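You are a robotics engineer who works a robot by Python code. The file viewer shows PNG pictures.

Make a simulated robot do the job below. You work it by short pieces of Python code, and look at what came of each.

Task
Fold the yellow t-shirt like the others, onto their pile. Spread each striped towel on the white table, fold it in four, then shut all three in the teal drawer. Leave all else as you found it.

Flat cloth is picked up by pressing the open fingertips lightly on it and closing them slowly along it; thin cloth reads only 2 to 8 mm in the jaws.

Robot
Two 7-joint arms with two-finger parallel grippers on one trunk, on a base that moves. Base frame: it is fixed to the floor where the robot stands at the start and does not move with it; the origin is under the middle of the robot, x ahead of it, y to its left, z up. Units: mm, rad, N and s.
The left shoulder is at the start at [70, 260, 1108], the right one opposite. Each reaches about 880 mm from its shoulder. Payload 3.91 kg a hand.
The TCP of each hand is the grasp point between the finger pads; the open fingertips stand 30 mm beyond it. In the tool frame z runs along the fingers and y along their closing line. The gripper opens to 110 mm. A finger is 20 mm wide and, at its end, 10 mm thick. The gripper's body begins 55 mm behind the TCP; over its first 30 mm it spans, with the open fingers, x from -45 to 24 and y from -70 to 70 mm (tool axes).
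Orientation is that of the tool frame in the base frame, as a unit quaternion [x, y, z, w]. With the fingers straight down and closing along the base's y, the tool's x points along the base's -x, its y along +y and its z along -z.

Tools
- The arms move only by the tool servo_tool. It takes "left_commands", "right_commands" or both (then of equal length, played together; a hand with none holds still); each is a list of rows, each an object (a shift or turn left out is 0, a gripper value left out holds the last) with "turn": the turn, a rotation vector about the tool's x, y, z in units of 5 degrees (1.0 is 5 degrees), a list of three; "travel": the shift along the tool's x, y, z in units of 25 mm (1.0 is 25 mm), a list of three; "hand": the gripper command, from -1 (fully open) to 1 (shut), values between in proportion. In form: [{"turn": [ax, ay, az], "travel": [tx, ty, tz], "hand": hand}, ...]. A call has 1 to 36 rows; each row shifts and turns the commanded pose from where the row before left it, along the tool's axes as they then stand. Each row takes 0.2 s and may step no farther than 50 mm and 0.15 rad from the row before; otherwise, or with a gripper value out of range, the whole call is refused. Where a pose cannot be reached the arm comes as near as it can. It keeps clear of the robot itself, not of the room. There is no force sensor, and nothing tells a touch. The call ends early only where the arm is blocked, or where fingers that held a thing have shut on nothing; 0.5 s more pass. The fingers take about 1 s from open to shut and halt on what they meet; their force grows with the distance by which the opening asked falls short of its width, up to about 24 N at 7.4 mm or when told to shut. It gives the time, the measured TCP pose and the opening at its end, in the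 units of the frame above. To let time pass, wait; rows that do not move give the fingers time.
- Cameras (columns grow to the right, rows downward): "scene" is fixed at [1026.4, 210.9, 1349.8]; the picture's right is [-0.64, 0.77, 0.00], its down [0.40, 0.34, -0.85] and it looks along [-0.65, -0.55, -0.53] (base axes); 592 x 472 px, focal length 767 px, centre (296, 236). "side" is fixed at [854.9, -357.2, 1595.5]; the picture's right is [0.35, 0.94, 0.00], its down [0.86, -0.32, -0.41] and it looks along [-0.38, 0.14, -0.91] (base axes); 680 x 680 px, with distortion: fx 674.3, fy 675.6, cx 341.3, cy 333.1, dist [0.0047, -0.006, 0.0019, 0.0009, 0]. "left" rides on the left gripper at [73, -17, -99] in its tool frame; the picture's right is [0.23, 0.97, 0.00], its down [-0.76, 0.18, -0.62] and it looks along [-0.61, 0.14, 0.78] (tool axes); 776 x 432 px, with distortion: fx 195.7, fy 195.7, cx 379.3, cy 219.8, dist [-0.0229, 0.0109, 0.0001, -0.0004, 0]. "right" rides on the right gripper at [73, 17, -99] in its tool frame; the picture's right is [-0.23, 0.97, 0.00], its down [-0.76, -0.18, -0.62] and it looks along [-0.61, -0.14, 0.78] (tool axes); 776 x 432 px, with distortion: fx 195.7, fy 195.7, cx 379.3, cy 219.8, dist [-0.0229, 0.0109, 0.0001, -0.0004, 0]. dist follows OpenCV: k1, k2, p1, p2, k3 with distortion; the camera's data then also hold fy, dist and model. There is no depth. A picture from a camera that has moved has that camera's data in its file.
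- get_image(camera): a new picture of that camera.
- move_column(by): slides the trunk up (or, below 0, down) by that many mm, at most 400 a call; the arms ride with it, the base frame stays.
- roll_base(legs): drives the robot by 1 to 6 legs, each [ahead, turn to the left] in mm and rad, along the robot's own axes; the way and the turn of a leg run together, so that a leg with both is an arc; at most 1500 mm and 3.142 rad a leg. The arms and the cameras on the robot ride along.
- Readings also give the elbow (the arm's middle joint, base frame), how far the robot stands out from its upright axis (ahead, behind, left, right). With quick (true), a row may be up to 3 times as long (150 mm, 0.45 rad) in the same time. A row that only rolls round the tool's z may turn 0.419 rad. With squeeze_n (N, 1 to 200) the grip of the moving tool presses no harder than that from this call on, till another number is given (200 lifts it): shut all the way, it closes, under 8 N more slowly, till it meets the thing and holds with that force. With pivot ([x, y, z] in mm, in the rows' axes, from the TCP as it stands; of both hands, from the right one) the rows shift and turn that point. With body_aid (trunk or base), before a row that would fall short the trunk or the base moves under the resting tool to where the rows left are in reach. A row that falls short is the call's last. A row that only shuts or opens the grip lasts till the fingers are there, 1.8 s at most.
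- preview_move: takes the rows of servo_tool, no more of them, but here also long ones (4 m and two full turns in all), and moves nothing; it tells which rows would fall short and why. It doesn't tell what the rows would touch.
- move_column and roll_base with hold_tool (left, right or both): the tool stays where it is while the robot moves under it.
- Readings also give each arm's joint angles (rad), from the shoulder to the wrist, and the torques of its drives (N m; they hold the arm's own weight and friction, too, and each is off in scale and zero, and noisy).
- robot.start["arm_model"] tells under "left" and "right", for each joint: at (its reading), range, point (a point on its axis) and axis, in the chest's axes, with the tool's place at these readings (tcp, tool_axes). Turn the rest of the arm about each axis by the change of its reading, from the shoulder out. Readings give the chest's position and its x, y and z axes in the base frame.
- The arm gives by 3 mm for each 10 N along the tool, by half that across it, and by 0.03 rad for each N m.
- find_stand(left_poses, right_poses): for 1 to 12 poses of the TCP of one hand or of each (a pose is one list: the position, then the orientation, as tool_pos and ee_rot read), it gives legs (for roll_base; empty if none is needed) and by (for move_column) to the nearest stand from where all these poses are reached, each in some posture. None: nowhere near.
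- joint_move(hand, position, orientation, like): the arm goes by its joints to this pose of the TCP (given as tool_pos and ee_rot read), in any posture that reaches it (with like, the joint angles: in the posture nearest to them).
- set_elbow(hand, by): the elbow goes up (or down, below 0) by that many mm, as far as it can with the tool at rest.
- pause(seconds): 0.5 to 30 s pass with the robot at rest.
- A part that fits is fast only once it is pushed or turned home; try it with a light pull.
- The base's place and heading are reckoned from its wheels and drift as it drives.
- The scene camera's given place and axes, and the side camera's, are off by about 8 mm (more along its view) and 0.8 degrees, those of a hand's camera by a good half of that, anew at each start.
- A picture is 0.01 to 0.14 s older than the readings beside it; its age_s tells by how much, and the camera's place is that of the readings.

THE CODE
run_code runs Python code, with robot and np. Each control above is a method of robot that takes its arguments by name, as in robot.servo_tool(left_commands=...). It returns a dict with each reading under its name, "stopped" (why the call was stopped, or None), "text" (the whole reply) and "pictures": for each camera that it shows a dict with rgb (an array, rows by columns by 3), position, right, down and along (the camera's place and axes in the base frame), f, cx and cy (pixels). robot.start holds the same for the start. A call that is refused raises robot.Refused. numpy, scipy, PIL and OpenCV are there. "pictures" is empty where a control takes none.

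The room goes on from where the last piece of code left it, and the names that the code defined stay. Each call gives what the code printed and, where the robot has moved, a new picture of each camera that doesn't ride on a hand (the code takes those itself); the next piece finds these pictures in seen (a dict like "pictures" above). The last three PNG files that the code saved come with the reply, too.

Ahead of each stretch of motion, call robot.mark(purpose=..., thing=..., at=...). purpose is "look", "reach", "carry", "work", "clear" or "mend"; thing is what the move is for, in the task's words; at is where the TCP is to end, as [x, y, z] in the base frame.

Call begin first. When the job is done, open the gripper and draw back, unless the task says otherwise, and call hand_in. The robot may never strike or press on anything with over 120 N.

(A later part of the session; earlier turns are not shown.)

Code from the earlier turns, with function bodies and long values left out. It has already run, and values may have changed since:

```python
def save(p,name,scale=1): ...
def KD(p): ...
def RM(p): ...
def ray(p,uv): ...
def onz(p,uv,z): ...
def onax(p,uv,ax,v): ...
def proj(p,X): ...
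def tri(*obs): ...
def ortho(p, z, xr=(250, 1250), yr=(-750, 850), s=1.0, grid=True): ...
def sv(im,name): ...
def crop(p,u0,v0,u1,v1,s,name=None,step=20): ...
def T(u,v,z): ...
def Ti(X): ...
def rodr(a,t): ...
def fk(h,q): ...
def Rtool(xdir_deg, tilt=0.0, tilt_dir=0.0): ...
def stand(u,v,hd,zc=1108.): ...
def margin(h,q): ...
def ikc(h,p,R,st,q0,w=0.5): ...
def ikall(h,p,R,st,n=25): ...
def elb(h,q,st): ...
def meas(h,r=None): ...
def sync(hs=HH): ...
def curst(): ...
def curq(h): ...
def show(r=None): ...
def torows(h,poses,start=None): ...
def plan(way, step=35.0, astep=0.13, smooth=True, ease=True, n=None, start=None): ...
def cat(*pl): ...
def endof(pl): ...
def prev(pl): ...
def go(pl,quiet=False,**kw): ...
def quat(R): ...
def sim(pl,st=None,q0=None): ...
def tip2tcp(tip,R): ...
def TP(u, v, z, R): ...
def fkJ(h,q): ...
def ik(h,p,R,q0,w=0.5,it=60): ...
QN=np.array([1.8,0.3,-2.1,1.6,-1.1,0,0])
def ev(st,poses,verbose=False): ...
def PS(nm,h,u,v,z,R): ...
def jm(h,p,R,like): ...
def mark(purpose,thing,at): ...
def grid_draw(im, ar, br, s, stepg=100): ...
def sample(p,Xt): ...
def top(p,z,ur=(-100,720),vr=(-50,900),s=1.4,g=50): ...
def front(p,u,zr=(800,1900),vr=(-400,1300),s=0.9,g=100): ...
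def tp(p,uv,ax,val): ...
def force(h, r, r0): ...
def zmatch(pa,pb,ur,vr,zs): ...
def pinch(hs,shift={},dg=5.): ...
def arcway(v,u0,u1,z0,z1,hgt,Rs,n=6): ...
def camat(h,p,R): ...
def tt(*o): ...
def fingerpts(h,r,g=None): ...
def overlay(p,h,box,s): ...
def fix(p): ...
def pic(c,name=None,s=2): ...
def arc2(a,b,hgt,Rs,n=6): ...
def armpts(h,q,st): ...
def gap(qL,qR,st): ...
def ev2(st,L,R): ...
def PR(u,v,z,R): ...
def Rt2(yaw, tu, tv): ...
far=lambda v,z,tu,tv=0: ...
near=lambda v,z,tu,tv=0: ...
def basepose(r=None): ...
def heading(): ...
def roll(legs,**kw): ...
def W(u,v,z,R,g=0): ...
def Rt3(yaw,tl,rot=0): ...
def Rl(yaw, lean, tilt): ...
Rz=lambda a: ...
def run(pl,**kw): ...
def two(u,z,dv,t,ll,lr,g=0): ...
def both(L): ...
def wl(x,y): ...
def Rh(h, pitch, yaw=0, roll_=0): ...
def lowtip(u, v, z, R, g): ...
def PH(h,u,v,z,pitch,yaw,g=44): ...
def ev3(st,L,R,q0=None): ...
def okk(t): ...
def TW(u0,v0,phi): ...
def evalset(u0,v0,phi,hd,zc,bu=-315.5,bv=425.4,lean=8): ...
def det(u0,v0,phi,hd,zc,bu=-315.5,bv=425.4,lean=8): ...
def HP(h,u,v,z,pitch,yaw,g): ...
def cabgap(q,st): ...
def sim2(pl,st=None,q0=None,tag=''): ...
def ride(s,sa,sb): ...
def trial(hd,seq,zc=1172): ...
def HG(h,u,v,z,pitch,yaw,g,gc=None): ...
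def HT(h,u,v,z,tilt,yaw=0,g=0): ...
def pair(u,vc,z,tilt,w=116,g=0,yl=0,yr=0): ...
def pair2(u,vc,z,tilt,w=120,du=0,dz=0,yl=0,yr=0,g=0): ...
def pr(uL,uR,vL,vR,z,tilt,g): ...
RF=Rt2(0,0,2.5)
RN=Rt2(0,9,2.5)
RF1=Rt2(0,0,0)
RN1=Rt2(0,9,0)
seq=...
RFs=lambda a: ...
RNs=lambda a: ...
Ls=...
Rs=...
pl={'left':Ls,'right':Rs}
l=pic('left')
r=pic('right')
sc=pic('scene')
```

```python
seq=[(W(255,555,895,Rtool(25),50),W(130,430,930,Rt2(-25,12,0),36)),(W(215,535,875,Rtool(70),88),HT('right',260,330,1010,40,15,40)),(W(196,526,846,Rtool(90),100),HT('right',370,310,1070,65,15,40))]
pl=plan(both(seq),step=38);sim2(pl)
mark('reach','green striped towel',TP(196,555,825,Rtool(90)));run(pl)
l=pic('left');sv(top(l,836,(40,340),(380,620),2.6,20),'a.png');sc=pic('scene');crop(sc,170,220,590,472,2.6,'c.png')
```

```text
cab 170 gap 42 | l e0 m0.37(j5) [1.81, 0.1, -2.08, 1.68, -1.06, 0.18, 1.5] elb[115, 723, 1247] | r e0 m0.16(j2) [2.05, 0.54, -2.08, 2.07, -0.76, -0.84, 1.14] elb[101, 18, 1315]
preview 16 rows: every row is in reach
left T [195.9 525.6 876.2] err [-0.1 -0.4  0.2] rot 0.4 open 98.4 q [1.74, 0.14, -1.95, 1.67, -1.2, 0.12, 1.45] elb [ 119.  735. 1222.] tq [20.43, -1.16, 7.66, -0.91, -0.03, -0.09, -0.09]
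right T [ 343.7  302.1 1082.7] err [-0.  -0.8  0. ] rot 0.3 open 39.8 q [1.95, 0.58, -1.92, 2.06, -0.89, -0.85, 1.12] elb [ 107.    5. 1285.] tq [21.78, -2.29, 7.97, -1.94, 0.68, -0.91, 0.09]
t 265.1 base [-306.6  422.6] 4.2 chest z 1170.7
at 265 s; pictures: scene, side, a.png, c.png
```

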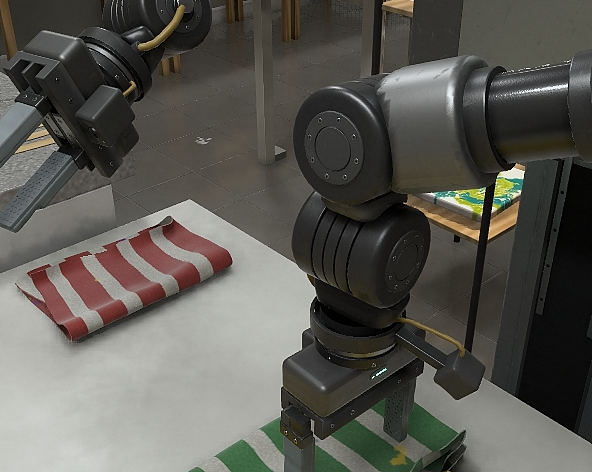

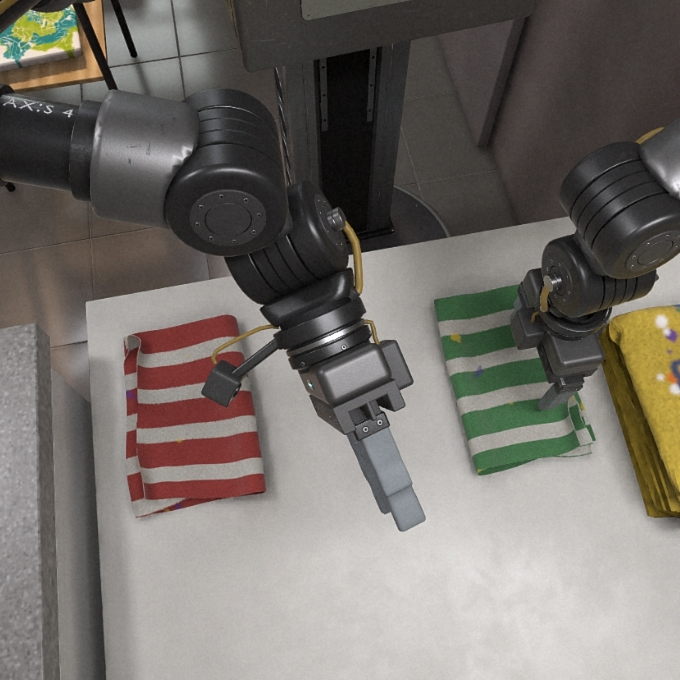

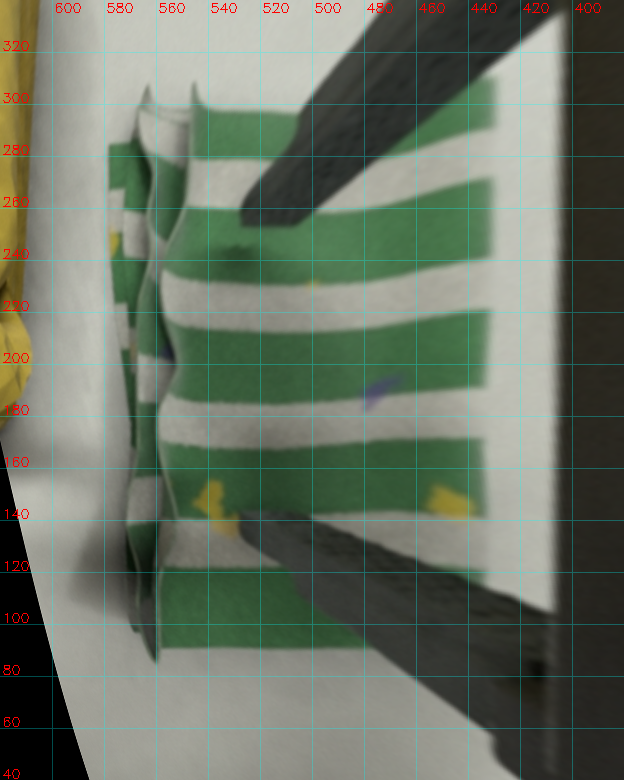

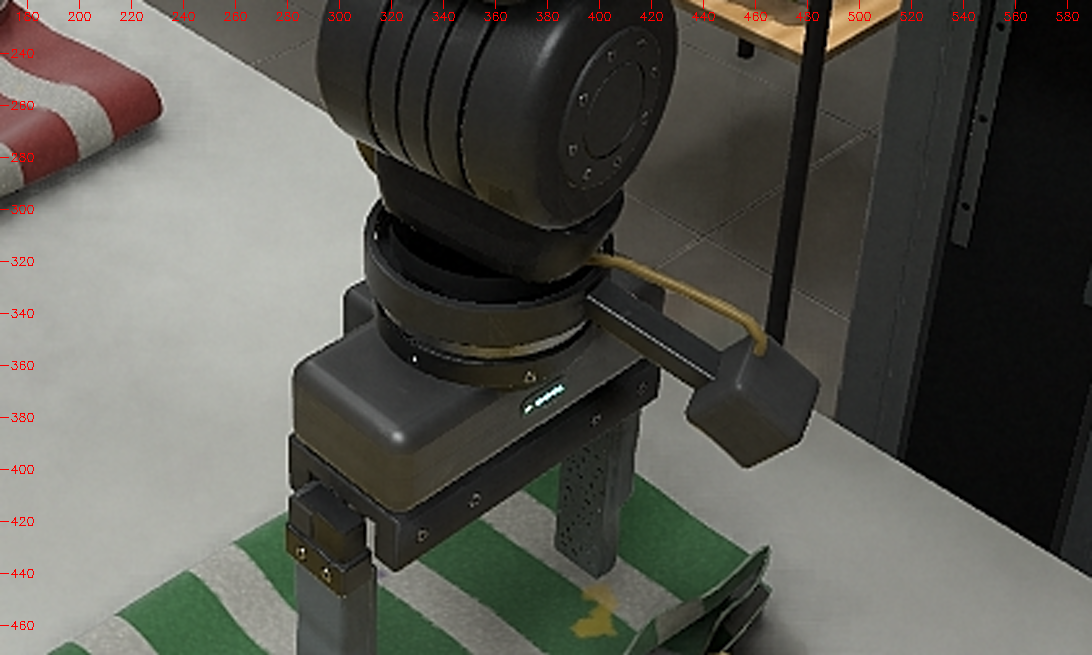

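```python
R9=Rtool(90)
Ls=[W(196,531,837,R9,100),W(196,538,833,R9,100),W(196,546,831,R9,100),W(196,553,828,R9,100),W(196,557,825,R9,100),W(196,557,824,R9,100)]
mark('work','green striped towel',Ls[-1][0]);run({'left':Ls})
def GP(cu,cv,th,z=824): 
    a=np.radians(th);return W(cu-54*np.sin(a),cv+54*np.cos(a),z,Rtool(90+th),100)
pl=plan({'left':[GP(168,497,-17),GP(140,492,-34),GP(110,500,-60),GP(86,522,-86)]},step=22,astep=0.11);sim2(pl)
mark('carry','green striped towel',GP(82,690,-90)[0]);run(pl)
l=pic('left');s_=pic('side');sv(top(s_,830,(-50,400),(300,750),1.8),'a.png');save(l,'b.png',1.4)
```

```text
preview 6 rows: every row is in reach
left T [195.7 556.6 855.2] err [-0.3 -0.4  1.2] rot 0.2 open 98.4 q [1.7, 0.21, -1.97, 1.69, -1.18, 0.08, 1.41] elb [ 116.  762. 1208.] tq [19.1, -1.44, 7.34, -1.18, -0.18, -0.23, -0.12]
right T [ 343.5  302.3 1082.9] err [-0.2 -0.7  0.2] rot 0.3 open 39.8 q [1.95, 0.58, -1.92, 2.06, -0.89, -0.85, 1.12] elb [ 107.    5. 1285.] tq [20.79, -1.91, 7.53, -1.53, 0.75, -1.03, 0.08]
t 266.7 base [-306.6  422.6] 4.2 chest z 1170.9
 cab 153 gap 149 | l e0 m0.40(j3) [1.84, 0.09, -2.17, 1.9, -0.95, 0.08, 0.19] elb[115, 719, 1253]
preview 15 rows: every row is in reach
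left T [139.6 525.1 854.9] err [-0.3 -0.6  0.9] rot 0.3 open 98.4 q [1.79, 0.11, -2.1, 1.9, -1.03, 0.06, 0.17] elb [ 117.  727. 1240.] tq [17.95, -0.6, 5.72, -0.36, -0.07, -0.1, -0.21]
right T [ 343.3  302.4 1083.1] err [-0.5 -0.6  0.4] rot 0.3 open 39.8 q [1.95, 0.58, -1.92, 2.06, -0.89, -0.85, 1.12] elb [ 107.    5. 1285.] tq [20.94, -1.74, 7.65, -1.83, 0.74, -0.95, 0.14]
t 270.2 base [-306.6  422.6] 4.2 chest z 1172.0
at 270 s; pictures: scene, side, a.png, b.png
```

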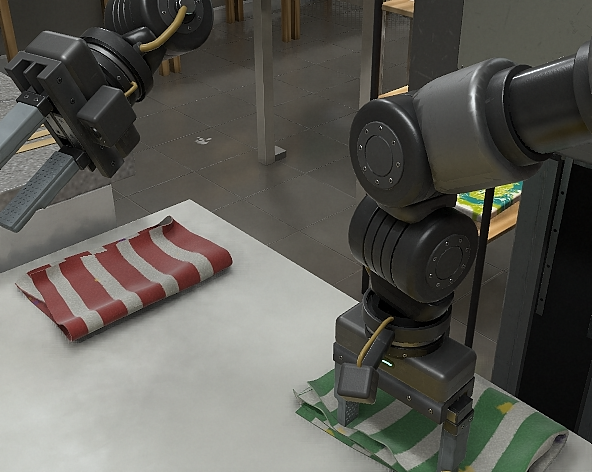

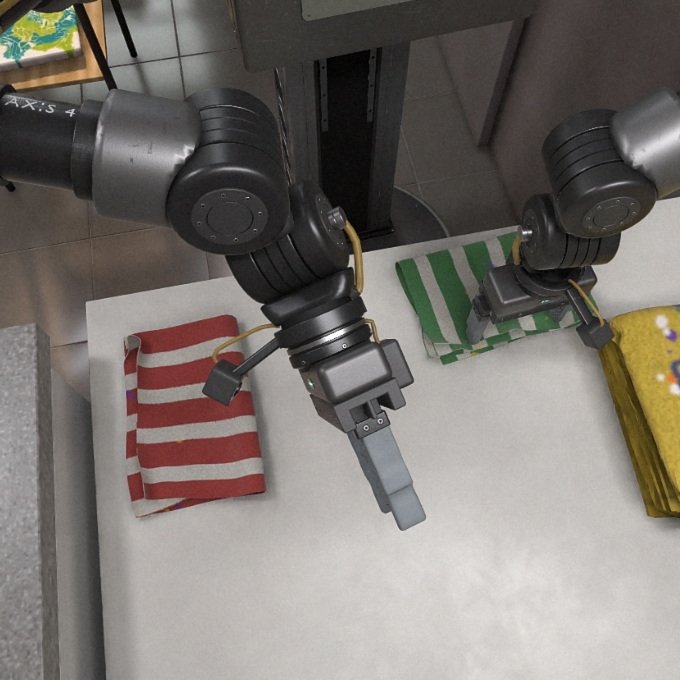

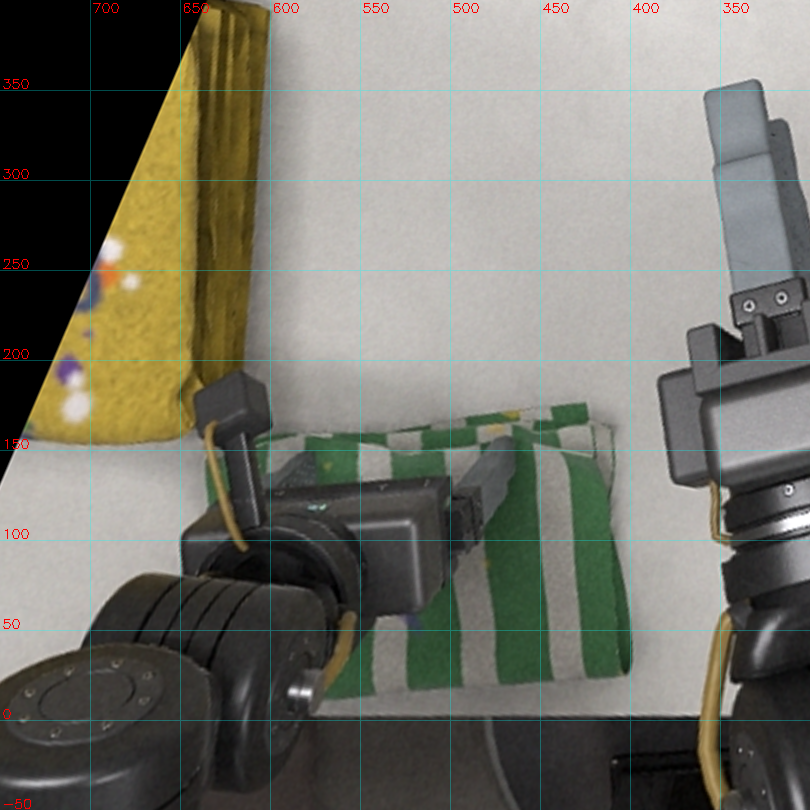

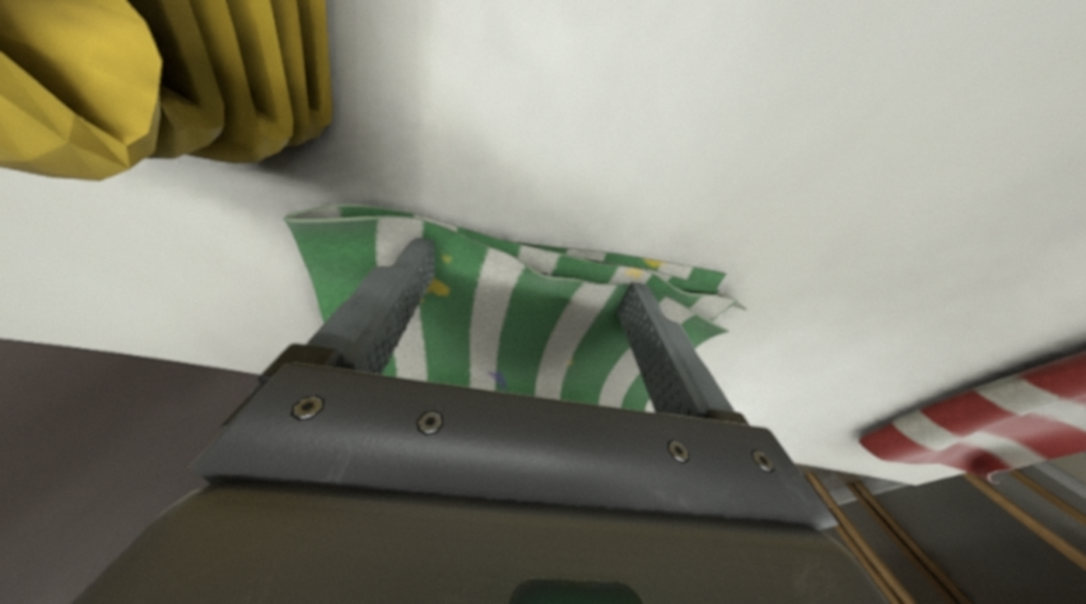

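```python
pl=plan({'left':[W(133,560,824,Rtool(0),100),W(132,694,824,Rtool(-1),100)]},step=26);sim2(pl)
mark('carry','green striped towel',pl['left'][-1][0]);run(pl)
s_=pic('side');l=pic('left');sv(top(l,830,(-50,250),(500,900),2),'a.png')
def HR(u,v,z,tilt,yaw=0,g=100):
    R=Rz(yaw)@Rtool(0,tilt,0);return (T(u,v,z)-30*R[:,2],R,g)
seq=[(W(132,690,880,Rtool(0),100),HT('right',380,318,1076,68,15,40)),(HR(230,690,1000,20),HT('right',420,350,1100,82,15,40)),(HR(410,720,1220,58),HT('right',470,395,1140,100,15,40)),(HR(525,795,1395,88),HP('right',510,425,1168,25,15,40))]
pl=plan(both(seq),step=42);sim2(pl);print(prev(pl))
q=None;s=None
for x in seq:
    p_=plan(both([x]),start=s);q=sim2(p_,None,q,str(Ti(x[0][0]).round()));s=endof(p_)
```

```text
cab 38 gap 161 | l e0 m0.39(j3) [1.82, 0.55, -2.18, 2.05, -1.05, -0.02, -0.23] elb[62, 885, 1237]
preview 8 rows: every row is in reach
left T [131.  692.9 854.9] err [-1.  -1.1  0.9] rot 0.3 open 98.4 q [1.82, 0.55, -2.18, 2.05, -1.05, -0.03, -0.23] elb [  62.  885. 1238.] tq [17.08, -3.12, 5.27, -0.15, -0.31, -0.22, -0.16]
right T [ 343.3  302.3 1082.9] err [-0.4 -0.7  0.2] rot 0.3 open 39.8 q [1.95, 0.58, -1.92, 2.06, -0.88, -0.86, 1.11] elb [ 108.    6. 1286.] tq [21.3, -1.78, 7.14, -1.72, 0.59, -1.04, 0.12]
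t 272.1 base [-306.6  422.6] 4.2 chest z 1173.6
 cab -1 gap 248 | l e0 m0.37(j4) [2.24, 0.53, -2.1, 1.12, -0.35, -0.25, -0.98] elb[10, 874, 1371] | r e0 m0.40(j3) [1.61, 0.2, -2.16, 1.25, 0.98, -0.91, -0.22] elb[162, 143, 1173]
preview 18 rows: every row is in reach
True
[132. 690. 910.] cab 30 gap 304 | l e0 m0.38(j5) [1.95, 0.55, -2.16, 2.1, -1.09, 0.09, -0.17] elb[50, 884, 1282] | r e0 m0.46(j4) [1.92, 0.58, -1.91, 2.04, -0.81, -0.91, 1.03] elb[111, 8, 1278]
[ 220.  690. 1028.] cab 10 gap 255 | l e0 m0.38(j5) [2.19, 0.55, -2.13, 2.03, -1.07, 0.03, -0.22] elb[16, 881, 1355] | r e0 m0.49(j4) [1.85, 0.53, -2.04, 1.92, -0.18, -1.09, 0.56] elb[124, 22, 1254]
[ 385.  720. 1236.] cab -2 gap 250 | l e0 m0.40(j5) [2.32, 0.56, -2.1, 1.63, -0.87, -0.23, -0.57] elb[-12, 880, 1392] | r e0 m0.40(j3) [1.71, 0.36, -2.17, 1.62, 0.72, -1.06, -0.1] elb[152, 84, 1206]
[ 495.  795. 1396.] cab -5 gap 260 | l e0 m0.47(j3) [2.24, 0.53, -2.1, 1.12, -0.35, -0.25, -0.98] elb[10, 874, 1371] | r e0 m0.40(j3) [1.61, 0.2, -2.16, 1.25, 0.98, -0.91, -0.22] elb[162, 143, 1173]
at 272 s; pictures: scene, side, a.png
```

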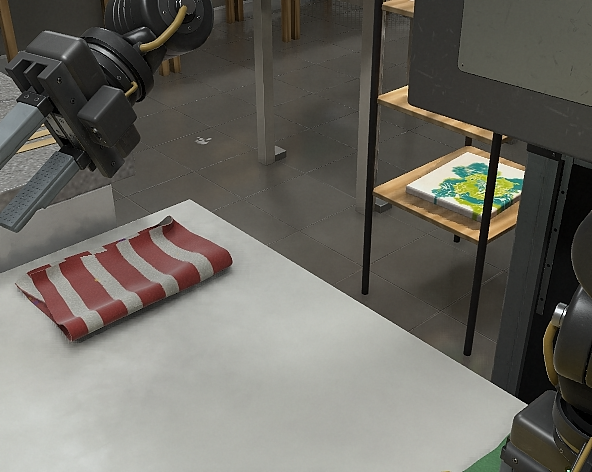

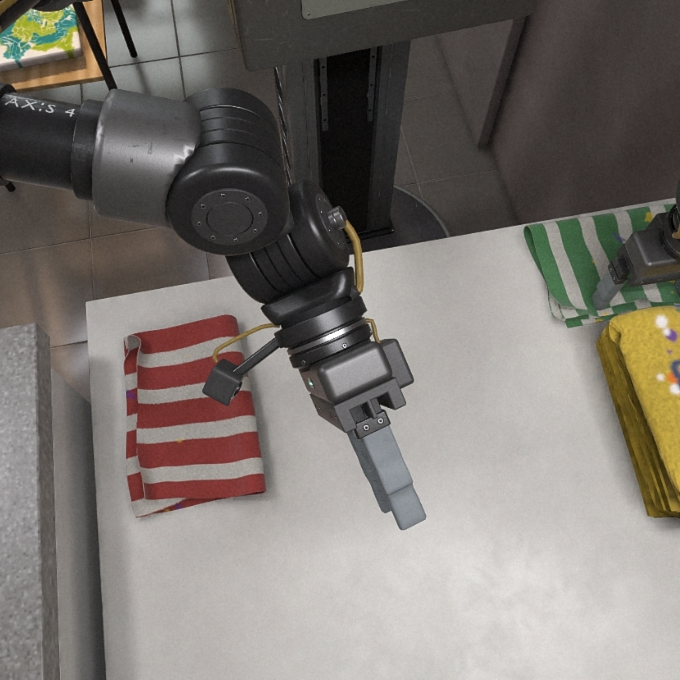

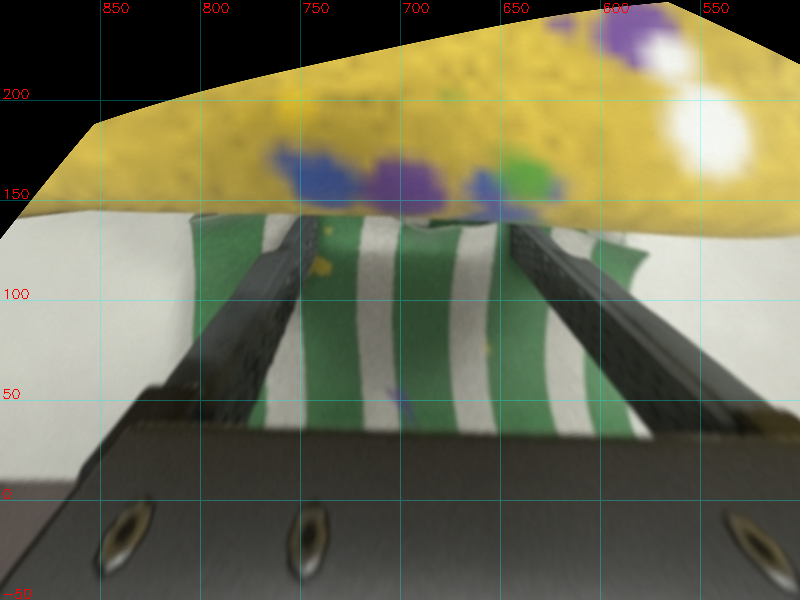

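```python
seq=[(W(134,676,875,Rtool(0),100),HT('right',380,318,1076,68,15,40)),(HR(250,625,1000,22),HT('right',420,345,1100,82,15,40)),(HR(440,640,1230,62),HT('right',470,390,1140,100,15,40)),(HR(548,715,1385,87),HP('right',505,420,1165,23,15,40)),(HR(560,797,1400,90),HP('right',510,425,1168,25,15,40))]
pl=plan(both(seq),step=42);sim2(pl);print(prev(pl))
q=None;s=None
for x in seq:
    p_=plan(both([x]),start=s);q=sim2(p_,None,q,str(Ti(x[0][0]).round()));s=endof(p_)
```

```text
cab 41 gap 176 | l e0 m0.39(j4) [2.17, 0.43, -2.15, 0.9, -0.25, -0.15, -0.97] elb[37, 842, 1361] | r e0 m0.40(j3) [1.61, 0.2, -2.16, 1.25, 0.98, -0.91, -0.22] elb[162, 143, 1173]
preview 20 rows: every row is in reach
True
[134. 676. 905.] cab 42 gap 290 | l e0 m0.39(j5) [1.93, 0.52, -2.15, 2.09, -1.08, 0.09, -0.14] elb[59, 872, 1278] | r e0 m0.46(j4) [1.92, 0.58, -1.91, 2.04, -0.81, -0.91, 1.03] elb[111, 8, 1278]
[ 239.  625. 1028.] cab 47 gap 195 | l e0 m0.39(j5) [2.16, 0.38, -2.1, 1.96, -1.06, 0.01, -0.1] elb[46, 823, 1360] | r e0 m0.49(j4) [1.85, 0.55, -2.04, 1.93, -0.16, -1.09, 0.54] elb[122, 17, 1253]
[ 414.  640. 1244.] cab 68 gap 178 | l e0 m0.41(j5) [2.29, 0.35, -2.1, 1.53, -0.84, -0.29, -0.46] elb[21, 811, 1403] | r e0 m0.40(j3) [1.71, 0.37, -2.16, 1.62, 0.73, -1.05, -0.11] elb[151, 79, 1206]
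[ 518.  715. 1387.] cab 67 gap 190 | l e0 m0.42(j3) [2.22, 0.35, -2.14, 1.04, -0.39, -0.28, -0.85] elb[38, 812, 1380] | r e0 m0.40(j3) [1.63, 0.23, -2.16, 1.32, 0.96, -0.93, -0.22] elb[161, 133, 1180]
[ 530.  797. 1400.] cab 54 gap 286 | l e0 m0.41(j3) [2.17, 0.43, -2.15, 0.9, -0.25, -0.15, -0.97] elb[37, 842, 1361] | r e0 m0.41(j3) [1.61, 0.2, -2.15, 1.25, 0.98, -0.9, -0.22] elb[162, 143, 1172]
at 272 s; pictures: scene, side
```

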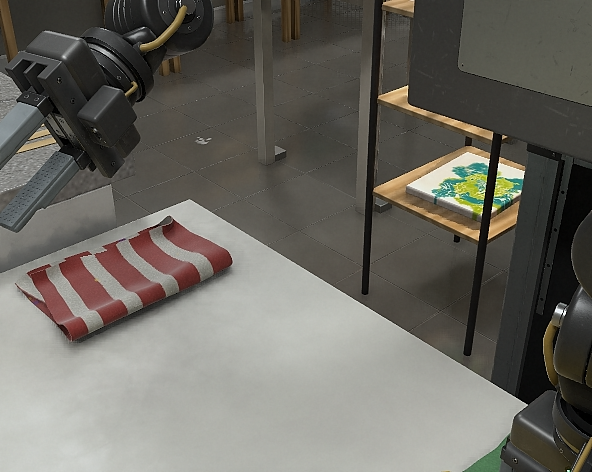

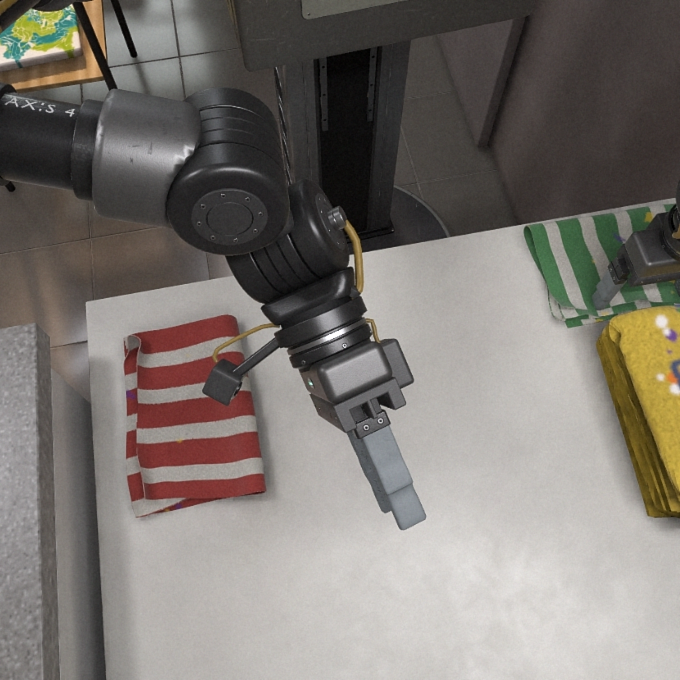

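```python
seq=[(W(134,678,905,Rtool(0),100),HT('right',380,318,1076,68,15,40)),(HR(250,625,1010,22),HT('right',420,345,1100,82,15,40)),(HR(440,640,1230,62),HT('right',470,390,1140,100,15,40)),(HR(546,730,1390,88),HP('right',510,425,1168,25,15,40))]
pl=plan(both(seq),step=42);sim2(pl)
mark('reach','blue striped towel',HR(580,797,1403,90)[0]);run(pl)
PLr,PRr=pic('left'),pic('right');save(PLr,'a.png',1.6);save(PRr,'b.png',1.6)
sv(np.vstack([front(PLr,582,zr=(1180,1460),vr=(560,1060),s=2,g=50),front(PRr,582,zr=(1180,1460),vr=(560,1060),s=2,g=50)]),'c.png')
```

```text
cab 35 gap 177 | l e0 m0.38(j4) [2.22, 0.38, -2.15, 1.05, -0.36, -0.28, -0.86] elb[33, 822, 1380] | r e0 m0.40(j3) [1.61, 0.2, -2.16, 1.25, 0.98, -0.91, -0.22] elb[162, 143, 1173]
preview 18 rows: every row is in reach
left T [ 515.4  730.3 1392.2] err [-0.6  0.3  1.2] rot 0.3 open 98.4 q [2.2, 0.4, -2.08, 1.05, -0.39, -0.3, -0.92] elb [  36.  827. 1374.] tq [21.98, -3.61, 6.99, -4.36, 1.82, -0.89, -0.05]
right T [ 476.8  415.7 1175.2] err [-0.5 -0.5  0.9] rot 0.1 open 39.8 q [1.62, 0.2, -2.18, 1.26, 0.99, -0.92, -0.21] elb [ 162.  143. 1176.] tq [26.94, 0.15, 6.66, -2.23, 1.61, 0.0, 0.17]
t 276.2 base [-306.6  422.6] 4.2 chest z 1173.5
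at 276 s; pictures: scene, side, a.png, b.png, c.png
```

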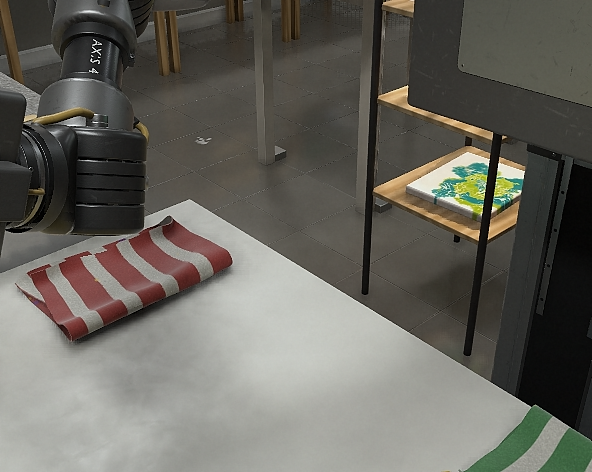

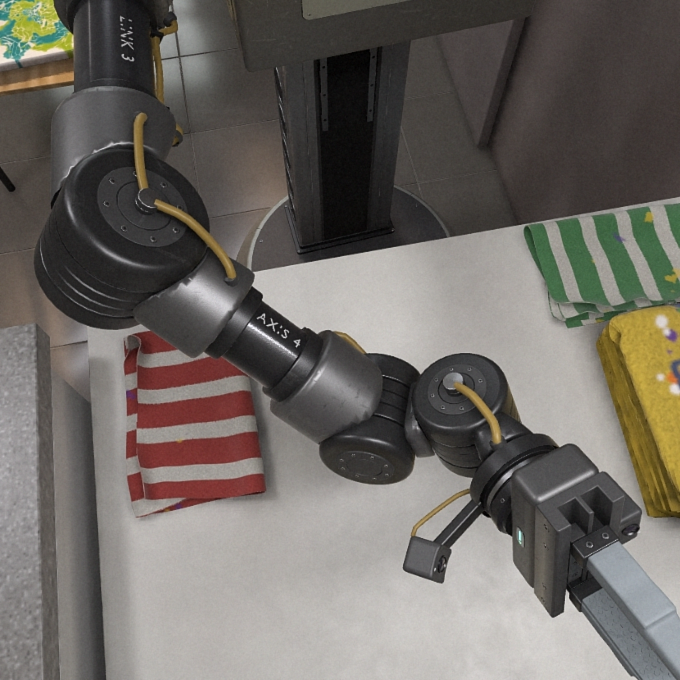

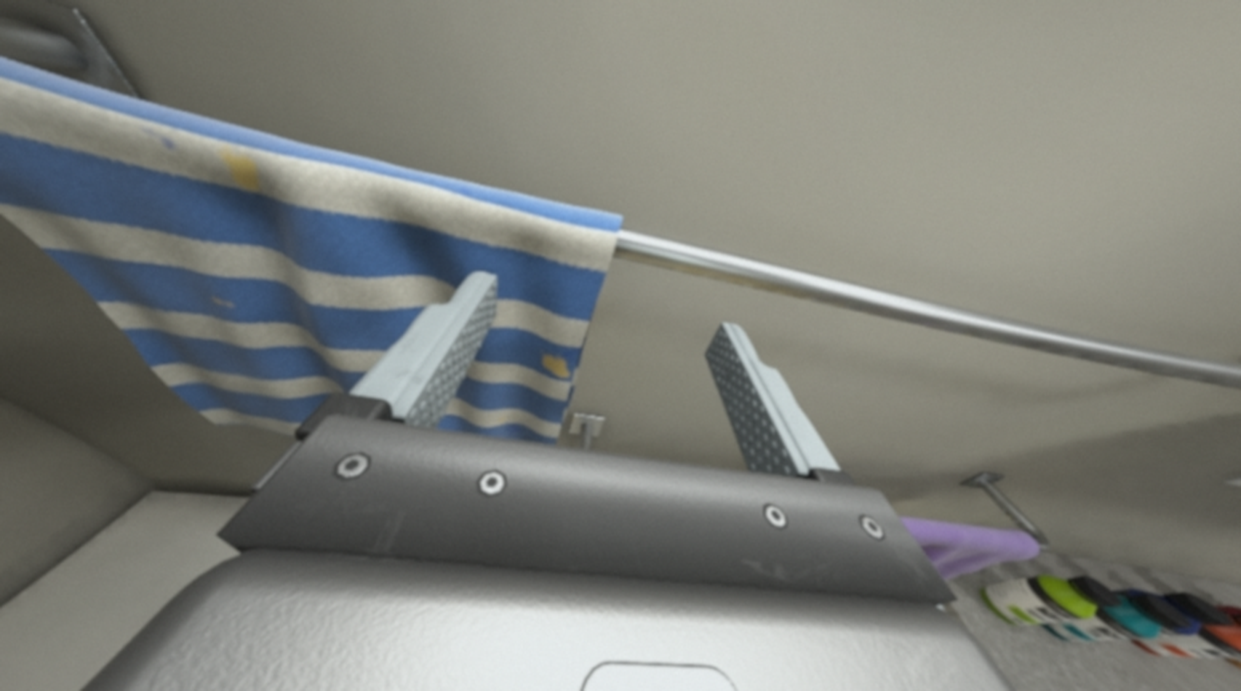

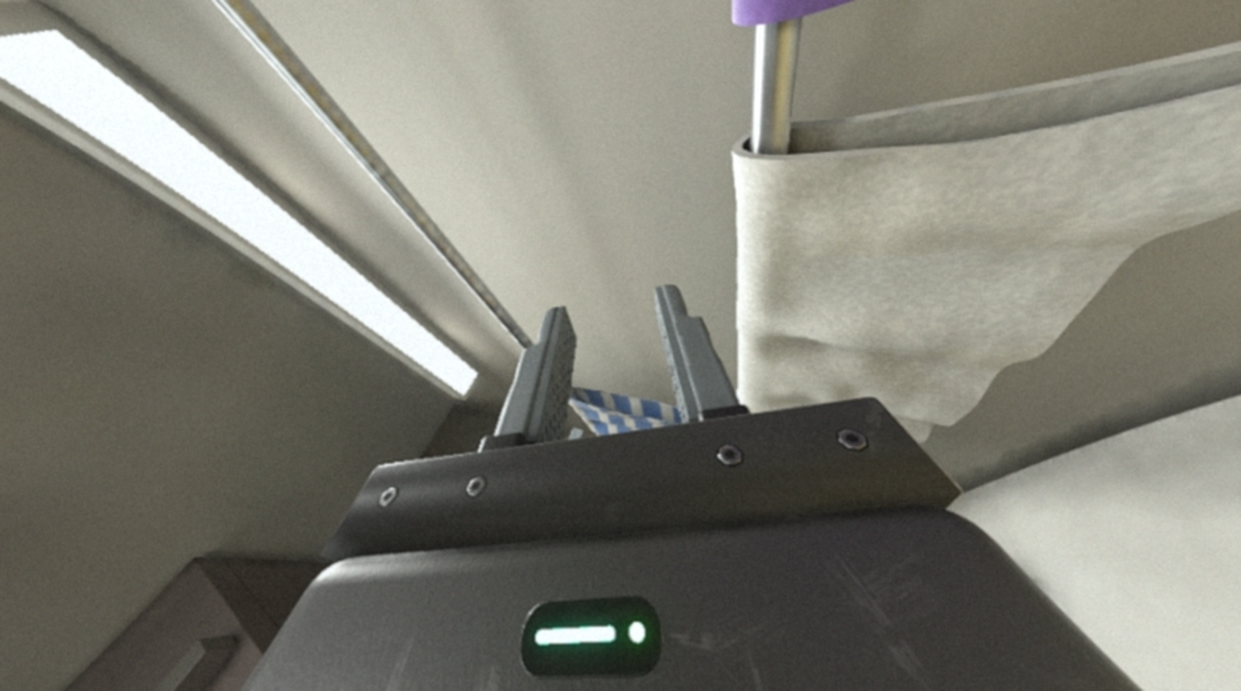

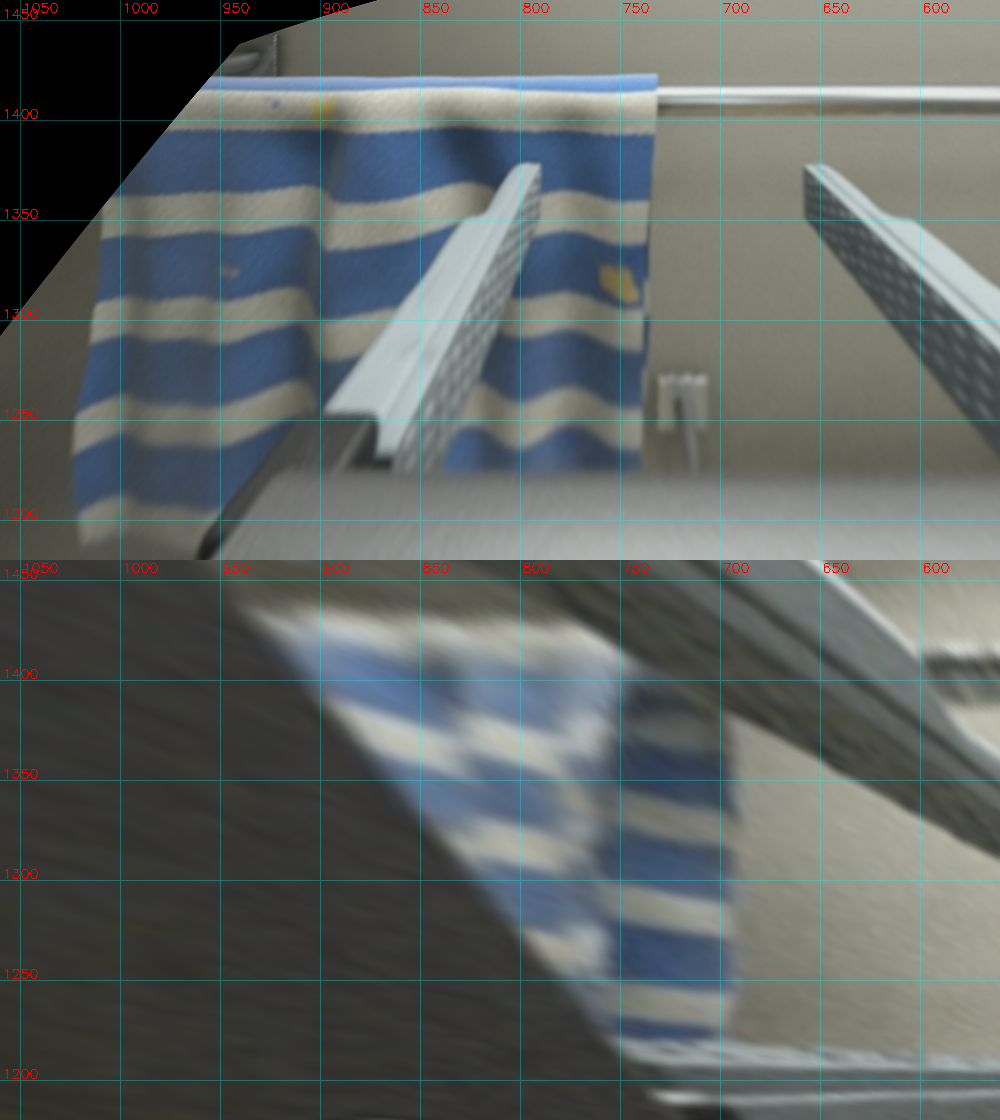

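```python
sv(np.vstack([front(PLr,585,zr=(1380,1440),vr=(380,780),s=3,g=20),front(PRr,585,zr=(1380,1440),vr=(380,780),s=3,g=20)]),'a.png')
print(Ti(PLr['position']).round(),Ti(PRr['position']).round())
def prof(p,v):
    z=np.arange(1370,1445,0.5);im=sample(p,np.stack([np.full_like(z,585),np.full_like(z,v),z],-1)[None])[0].astype(float)
    return z,im
for v in (400,450,500,550,590,650,700):
    o=[]
    for p in (PLr,PRr):
        z,im=prof(p,v);bg=np.linspace(im[:10].mean(0),im[-10:].mean(0),len(z));d=np.abs(im-bg).sum(1);k=np.where(d>0.3*d.max())[0];o.append((z[k[0]],z[k[-1]]))
    print(v,o)
```

```text
[ 428.  748. 1467.] [ 417.  322. 1121.]
400 [(np.float64(1402.5), np.float64(1415.0)), (np.float64(1387.5), np.float64(1420.0))]
450 [(np.float64(1402.5), np.float64(1414.5)), (np.float64(1389.0), np.float64(1420.5))]
500 [(np.float64(1402.5), np.float64(1414.5)), (np.float64(1390.0), np.float64(1422.0))]
550 [(np.float64(1402.0), np.float64(1415.5)), (np.float64(1392.0), np.float64(1416.5))]
590 [(np.float64(1402.5), np.float64(1416.0)), (np.float64(1376.5), np.float64(1435.5))]
650 [(np.float64(1376.5), np.float64(1415.5)), (np.float64(1380.0), np.float64(1419.5))]
700 [(np.float64(1408.0), np.float64(1416.0)), (np.float64(1381.0), np.float64(1432.5))]
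at 276 s; pictures: a.png
```

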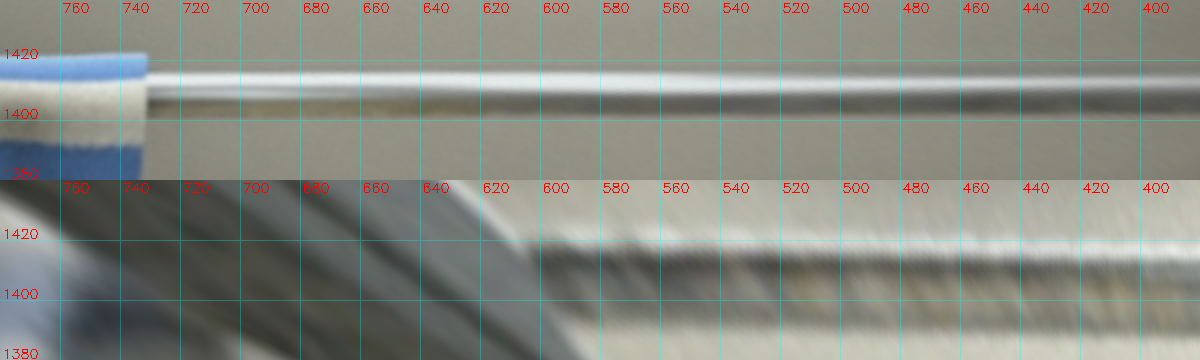

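```python
pl=plan({'left':[HR(560,796,1406,90),HR(577,798,1408,90)]},step=22);sim2(pl)
mark('reach','blue striped towel',pl['left'][-1][0]);run(pl)
l=pic('left');crop(l,250,110,530,290,4,'a.png')
```

```text
cab 45 gap 299 | l e0 m0.46(j3) [2.12, 0.37, -2.1, 0.72, -0.26, -0.06, -1.02] elb[54, 820, 1350]
preview 5 rows: every row is in reach
left T [ 546.7  797.8 1408.1] err [-0.3 -0.2  0.1] rot 0.0 open 98.4 q [2.12, 0.37, -2.09, 0.72, -0.27, -0.07, -1.03] elb [  54.  821. 1350.] tq [23.82, -4.26, 5.57, -3.38, 1.88, -0.8, -0.13]
right T [ 477.1  415.6 1175. ] err [-0.2 -0.7  0.7] rot 0.1 open 39.8 q [1.63, 0.2, -2.18, 1.26, 0.99, -0.92, -0.21] elb [ 162.  143. 1177.] tq [26.07, -1.31, 6.73, -2.72, 1.73, 0.07, 0.07]
t 277.8 base [-306.6  422.6] 4.2 chest z 1173.5
at 278 s; pictures: scene, side, a.png
```

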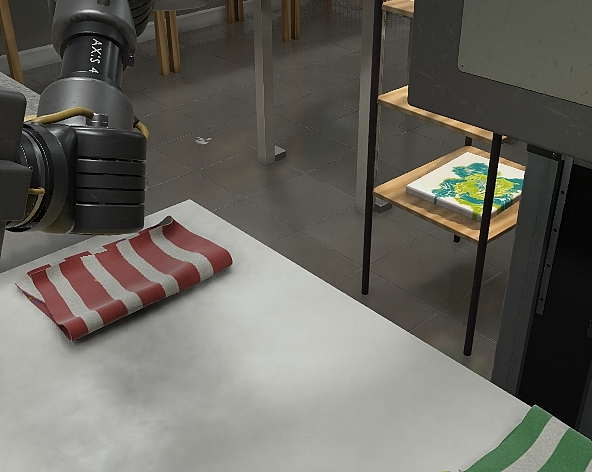

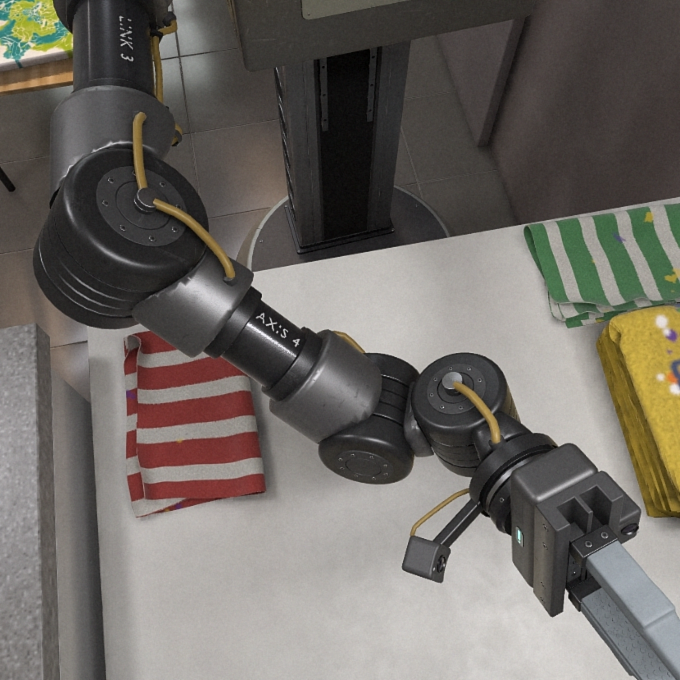

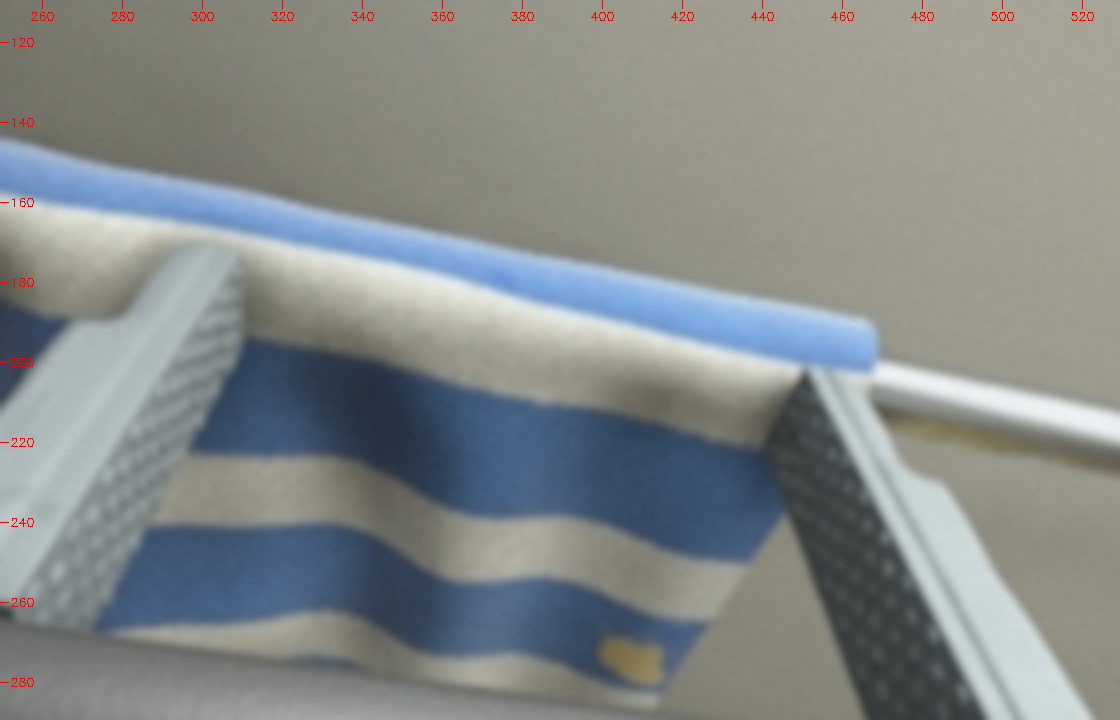

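```python
run({'left':[HR(579,799,1408,90),HR(581,799,1408,90)]})
l=pic('left');crop(l,250,110,530,290,4,'a.png')
```

```text
preview 2 rows: every row is in reach
left T [ 548.3  798.9 1408.9] err [-2.7 -0.1  0.9] rot 0.3 open 98.4 q [2.11, 0.36, -2.09, 0.7, -0.27, -0.06, -1.03] elb [  57.  817. 1348.] tq [22.49, -5.38, 5.27, -4.02, 1.87, -0.63, -0.16]
right T [ 476.2  415.8 1175.6] err [-1.1 -0.4  1.3] rot 0.2 open 39.8 q [1.63, 0.2, -2.18, 1.26, 0.99, -0.92, -0.21] elb [ 162.  143. 1177.] tq [26.75, 0.04, 6.83, -2.03, 1.67, 0.02, 0.15]
t 279.4 base [-306.6  422.6] 4.2 chest z 1173.5
at 280 s; pictures: scene, side, a.png
```

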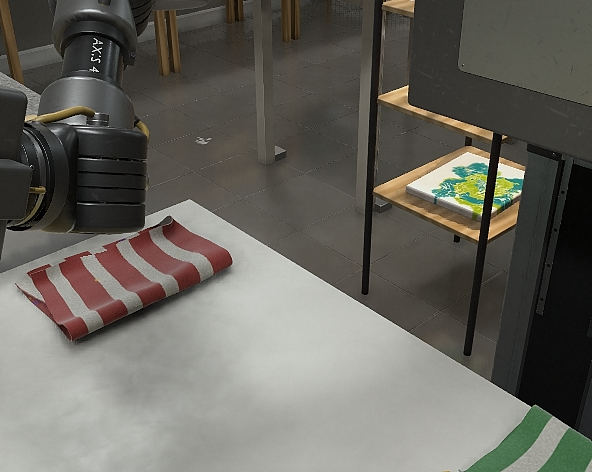

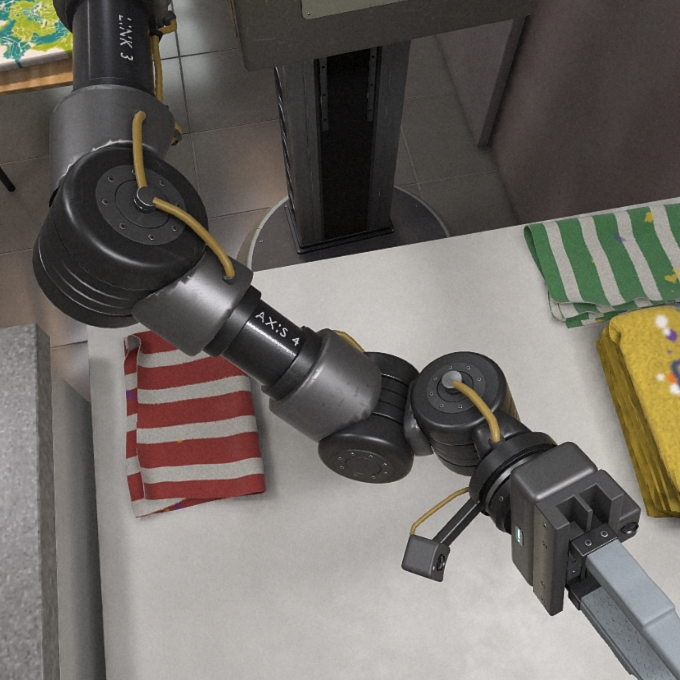

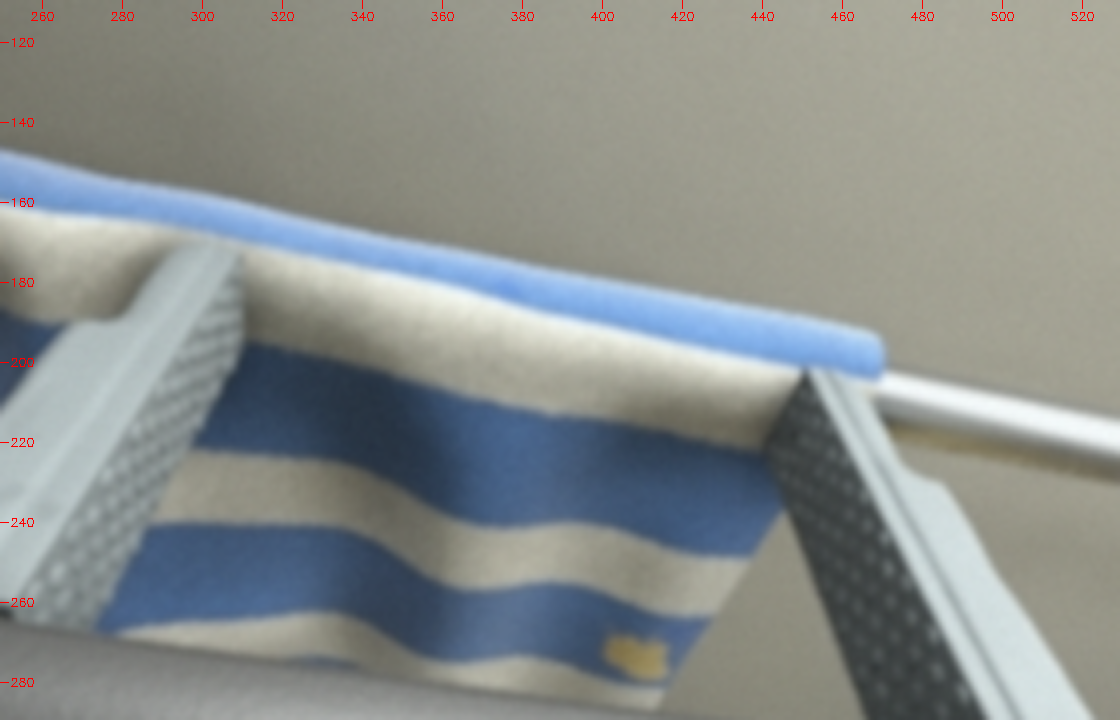

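```python
pl=plan({'left':[HR(581.8,700,1408,90)]},step=20)
mark('carry','blue striped towel',HR(583,500,1408,90)[0]);run(pl)
l=pic('left');r=pic('right');save(l,'b.png',1.4)
sv(np.vstack([front(l,580,zr=(1160,1440),vr=(500,1000),s=2,g=50),front(r,580,zr=(1160,1440),vr=(500,1000),s=2,g=50)]),'c.png')
```

```text
preview 6 rows: every row is in reach
left T [ 549.   700.3 1409.3] err [-2.8  0.3  1.3] rot 0.2 open 98.4 q [2.14, 0.23, -2.08, 0.76, -0.35, -0.2, -0.93] elb [  64.  770. 1361.] tq [22.88, -3.03, 5.09, -4.88, 1.72, -0.63, -0.1]
right T [ 475.9  416.  1175.9] err [-1.5 -0.2  1.6] rot 0.2 open 39.8 q [1.63, 0.2, -2.18, 1.26, 0.99, -0.92, -0.21] elb [ 162.  142. 1176.] tq [26.34, -0.33, 6.78, -2.32, 1.62, 0.04, 0.04]
t 282.3 base [-306.6  422.6] 4.2 chest z 1172.5
at 284 s; pictures: scene, side, b.png, c.png
```

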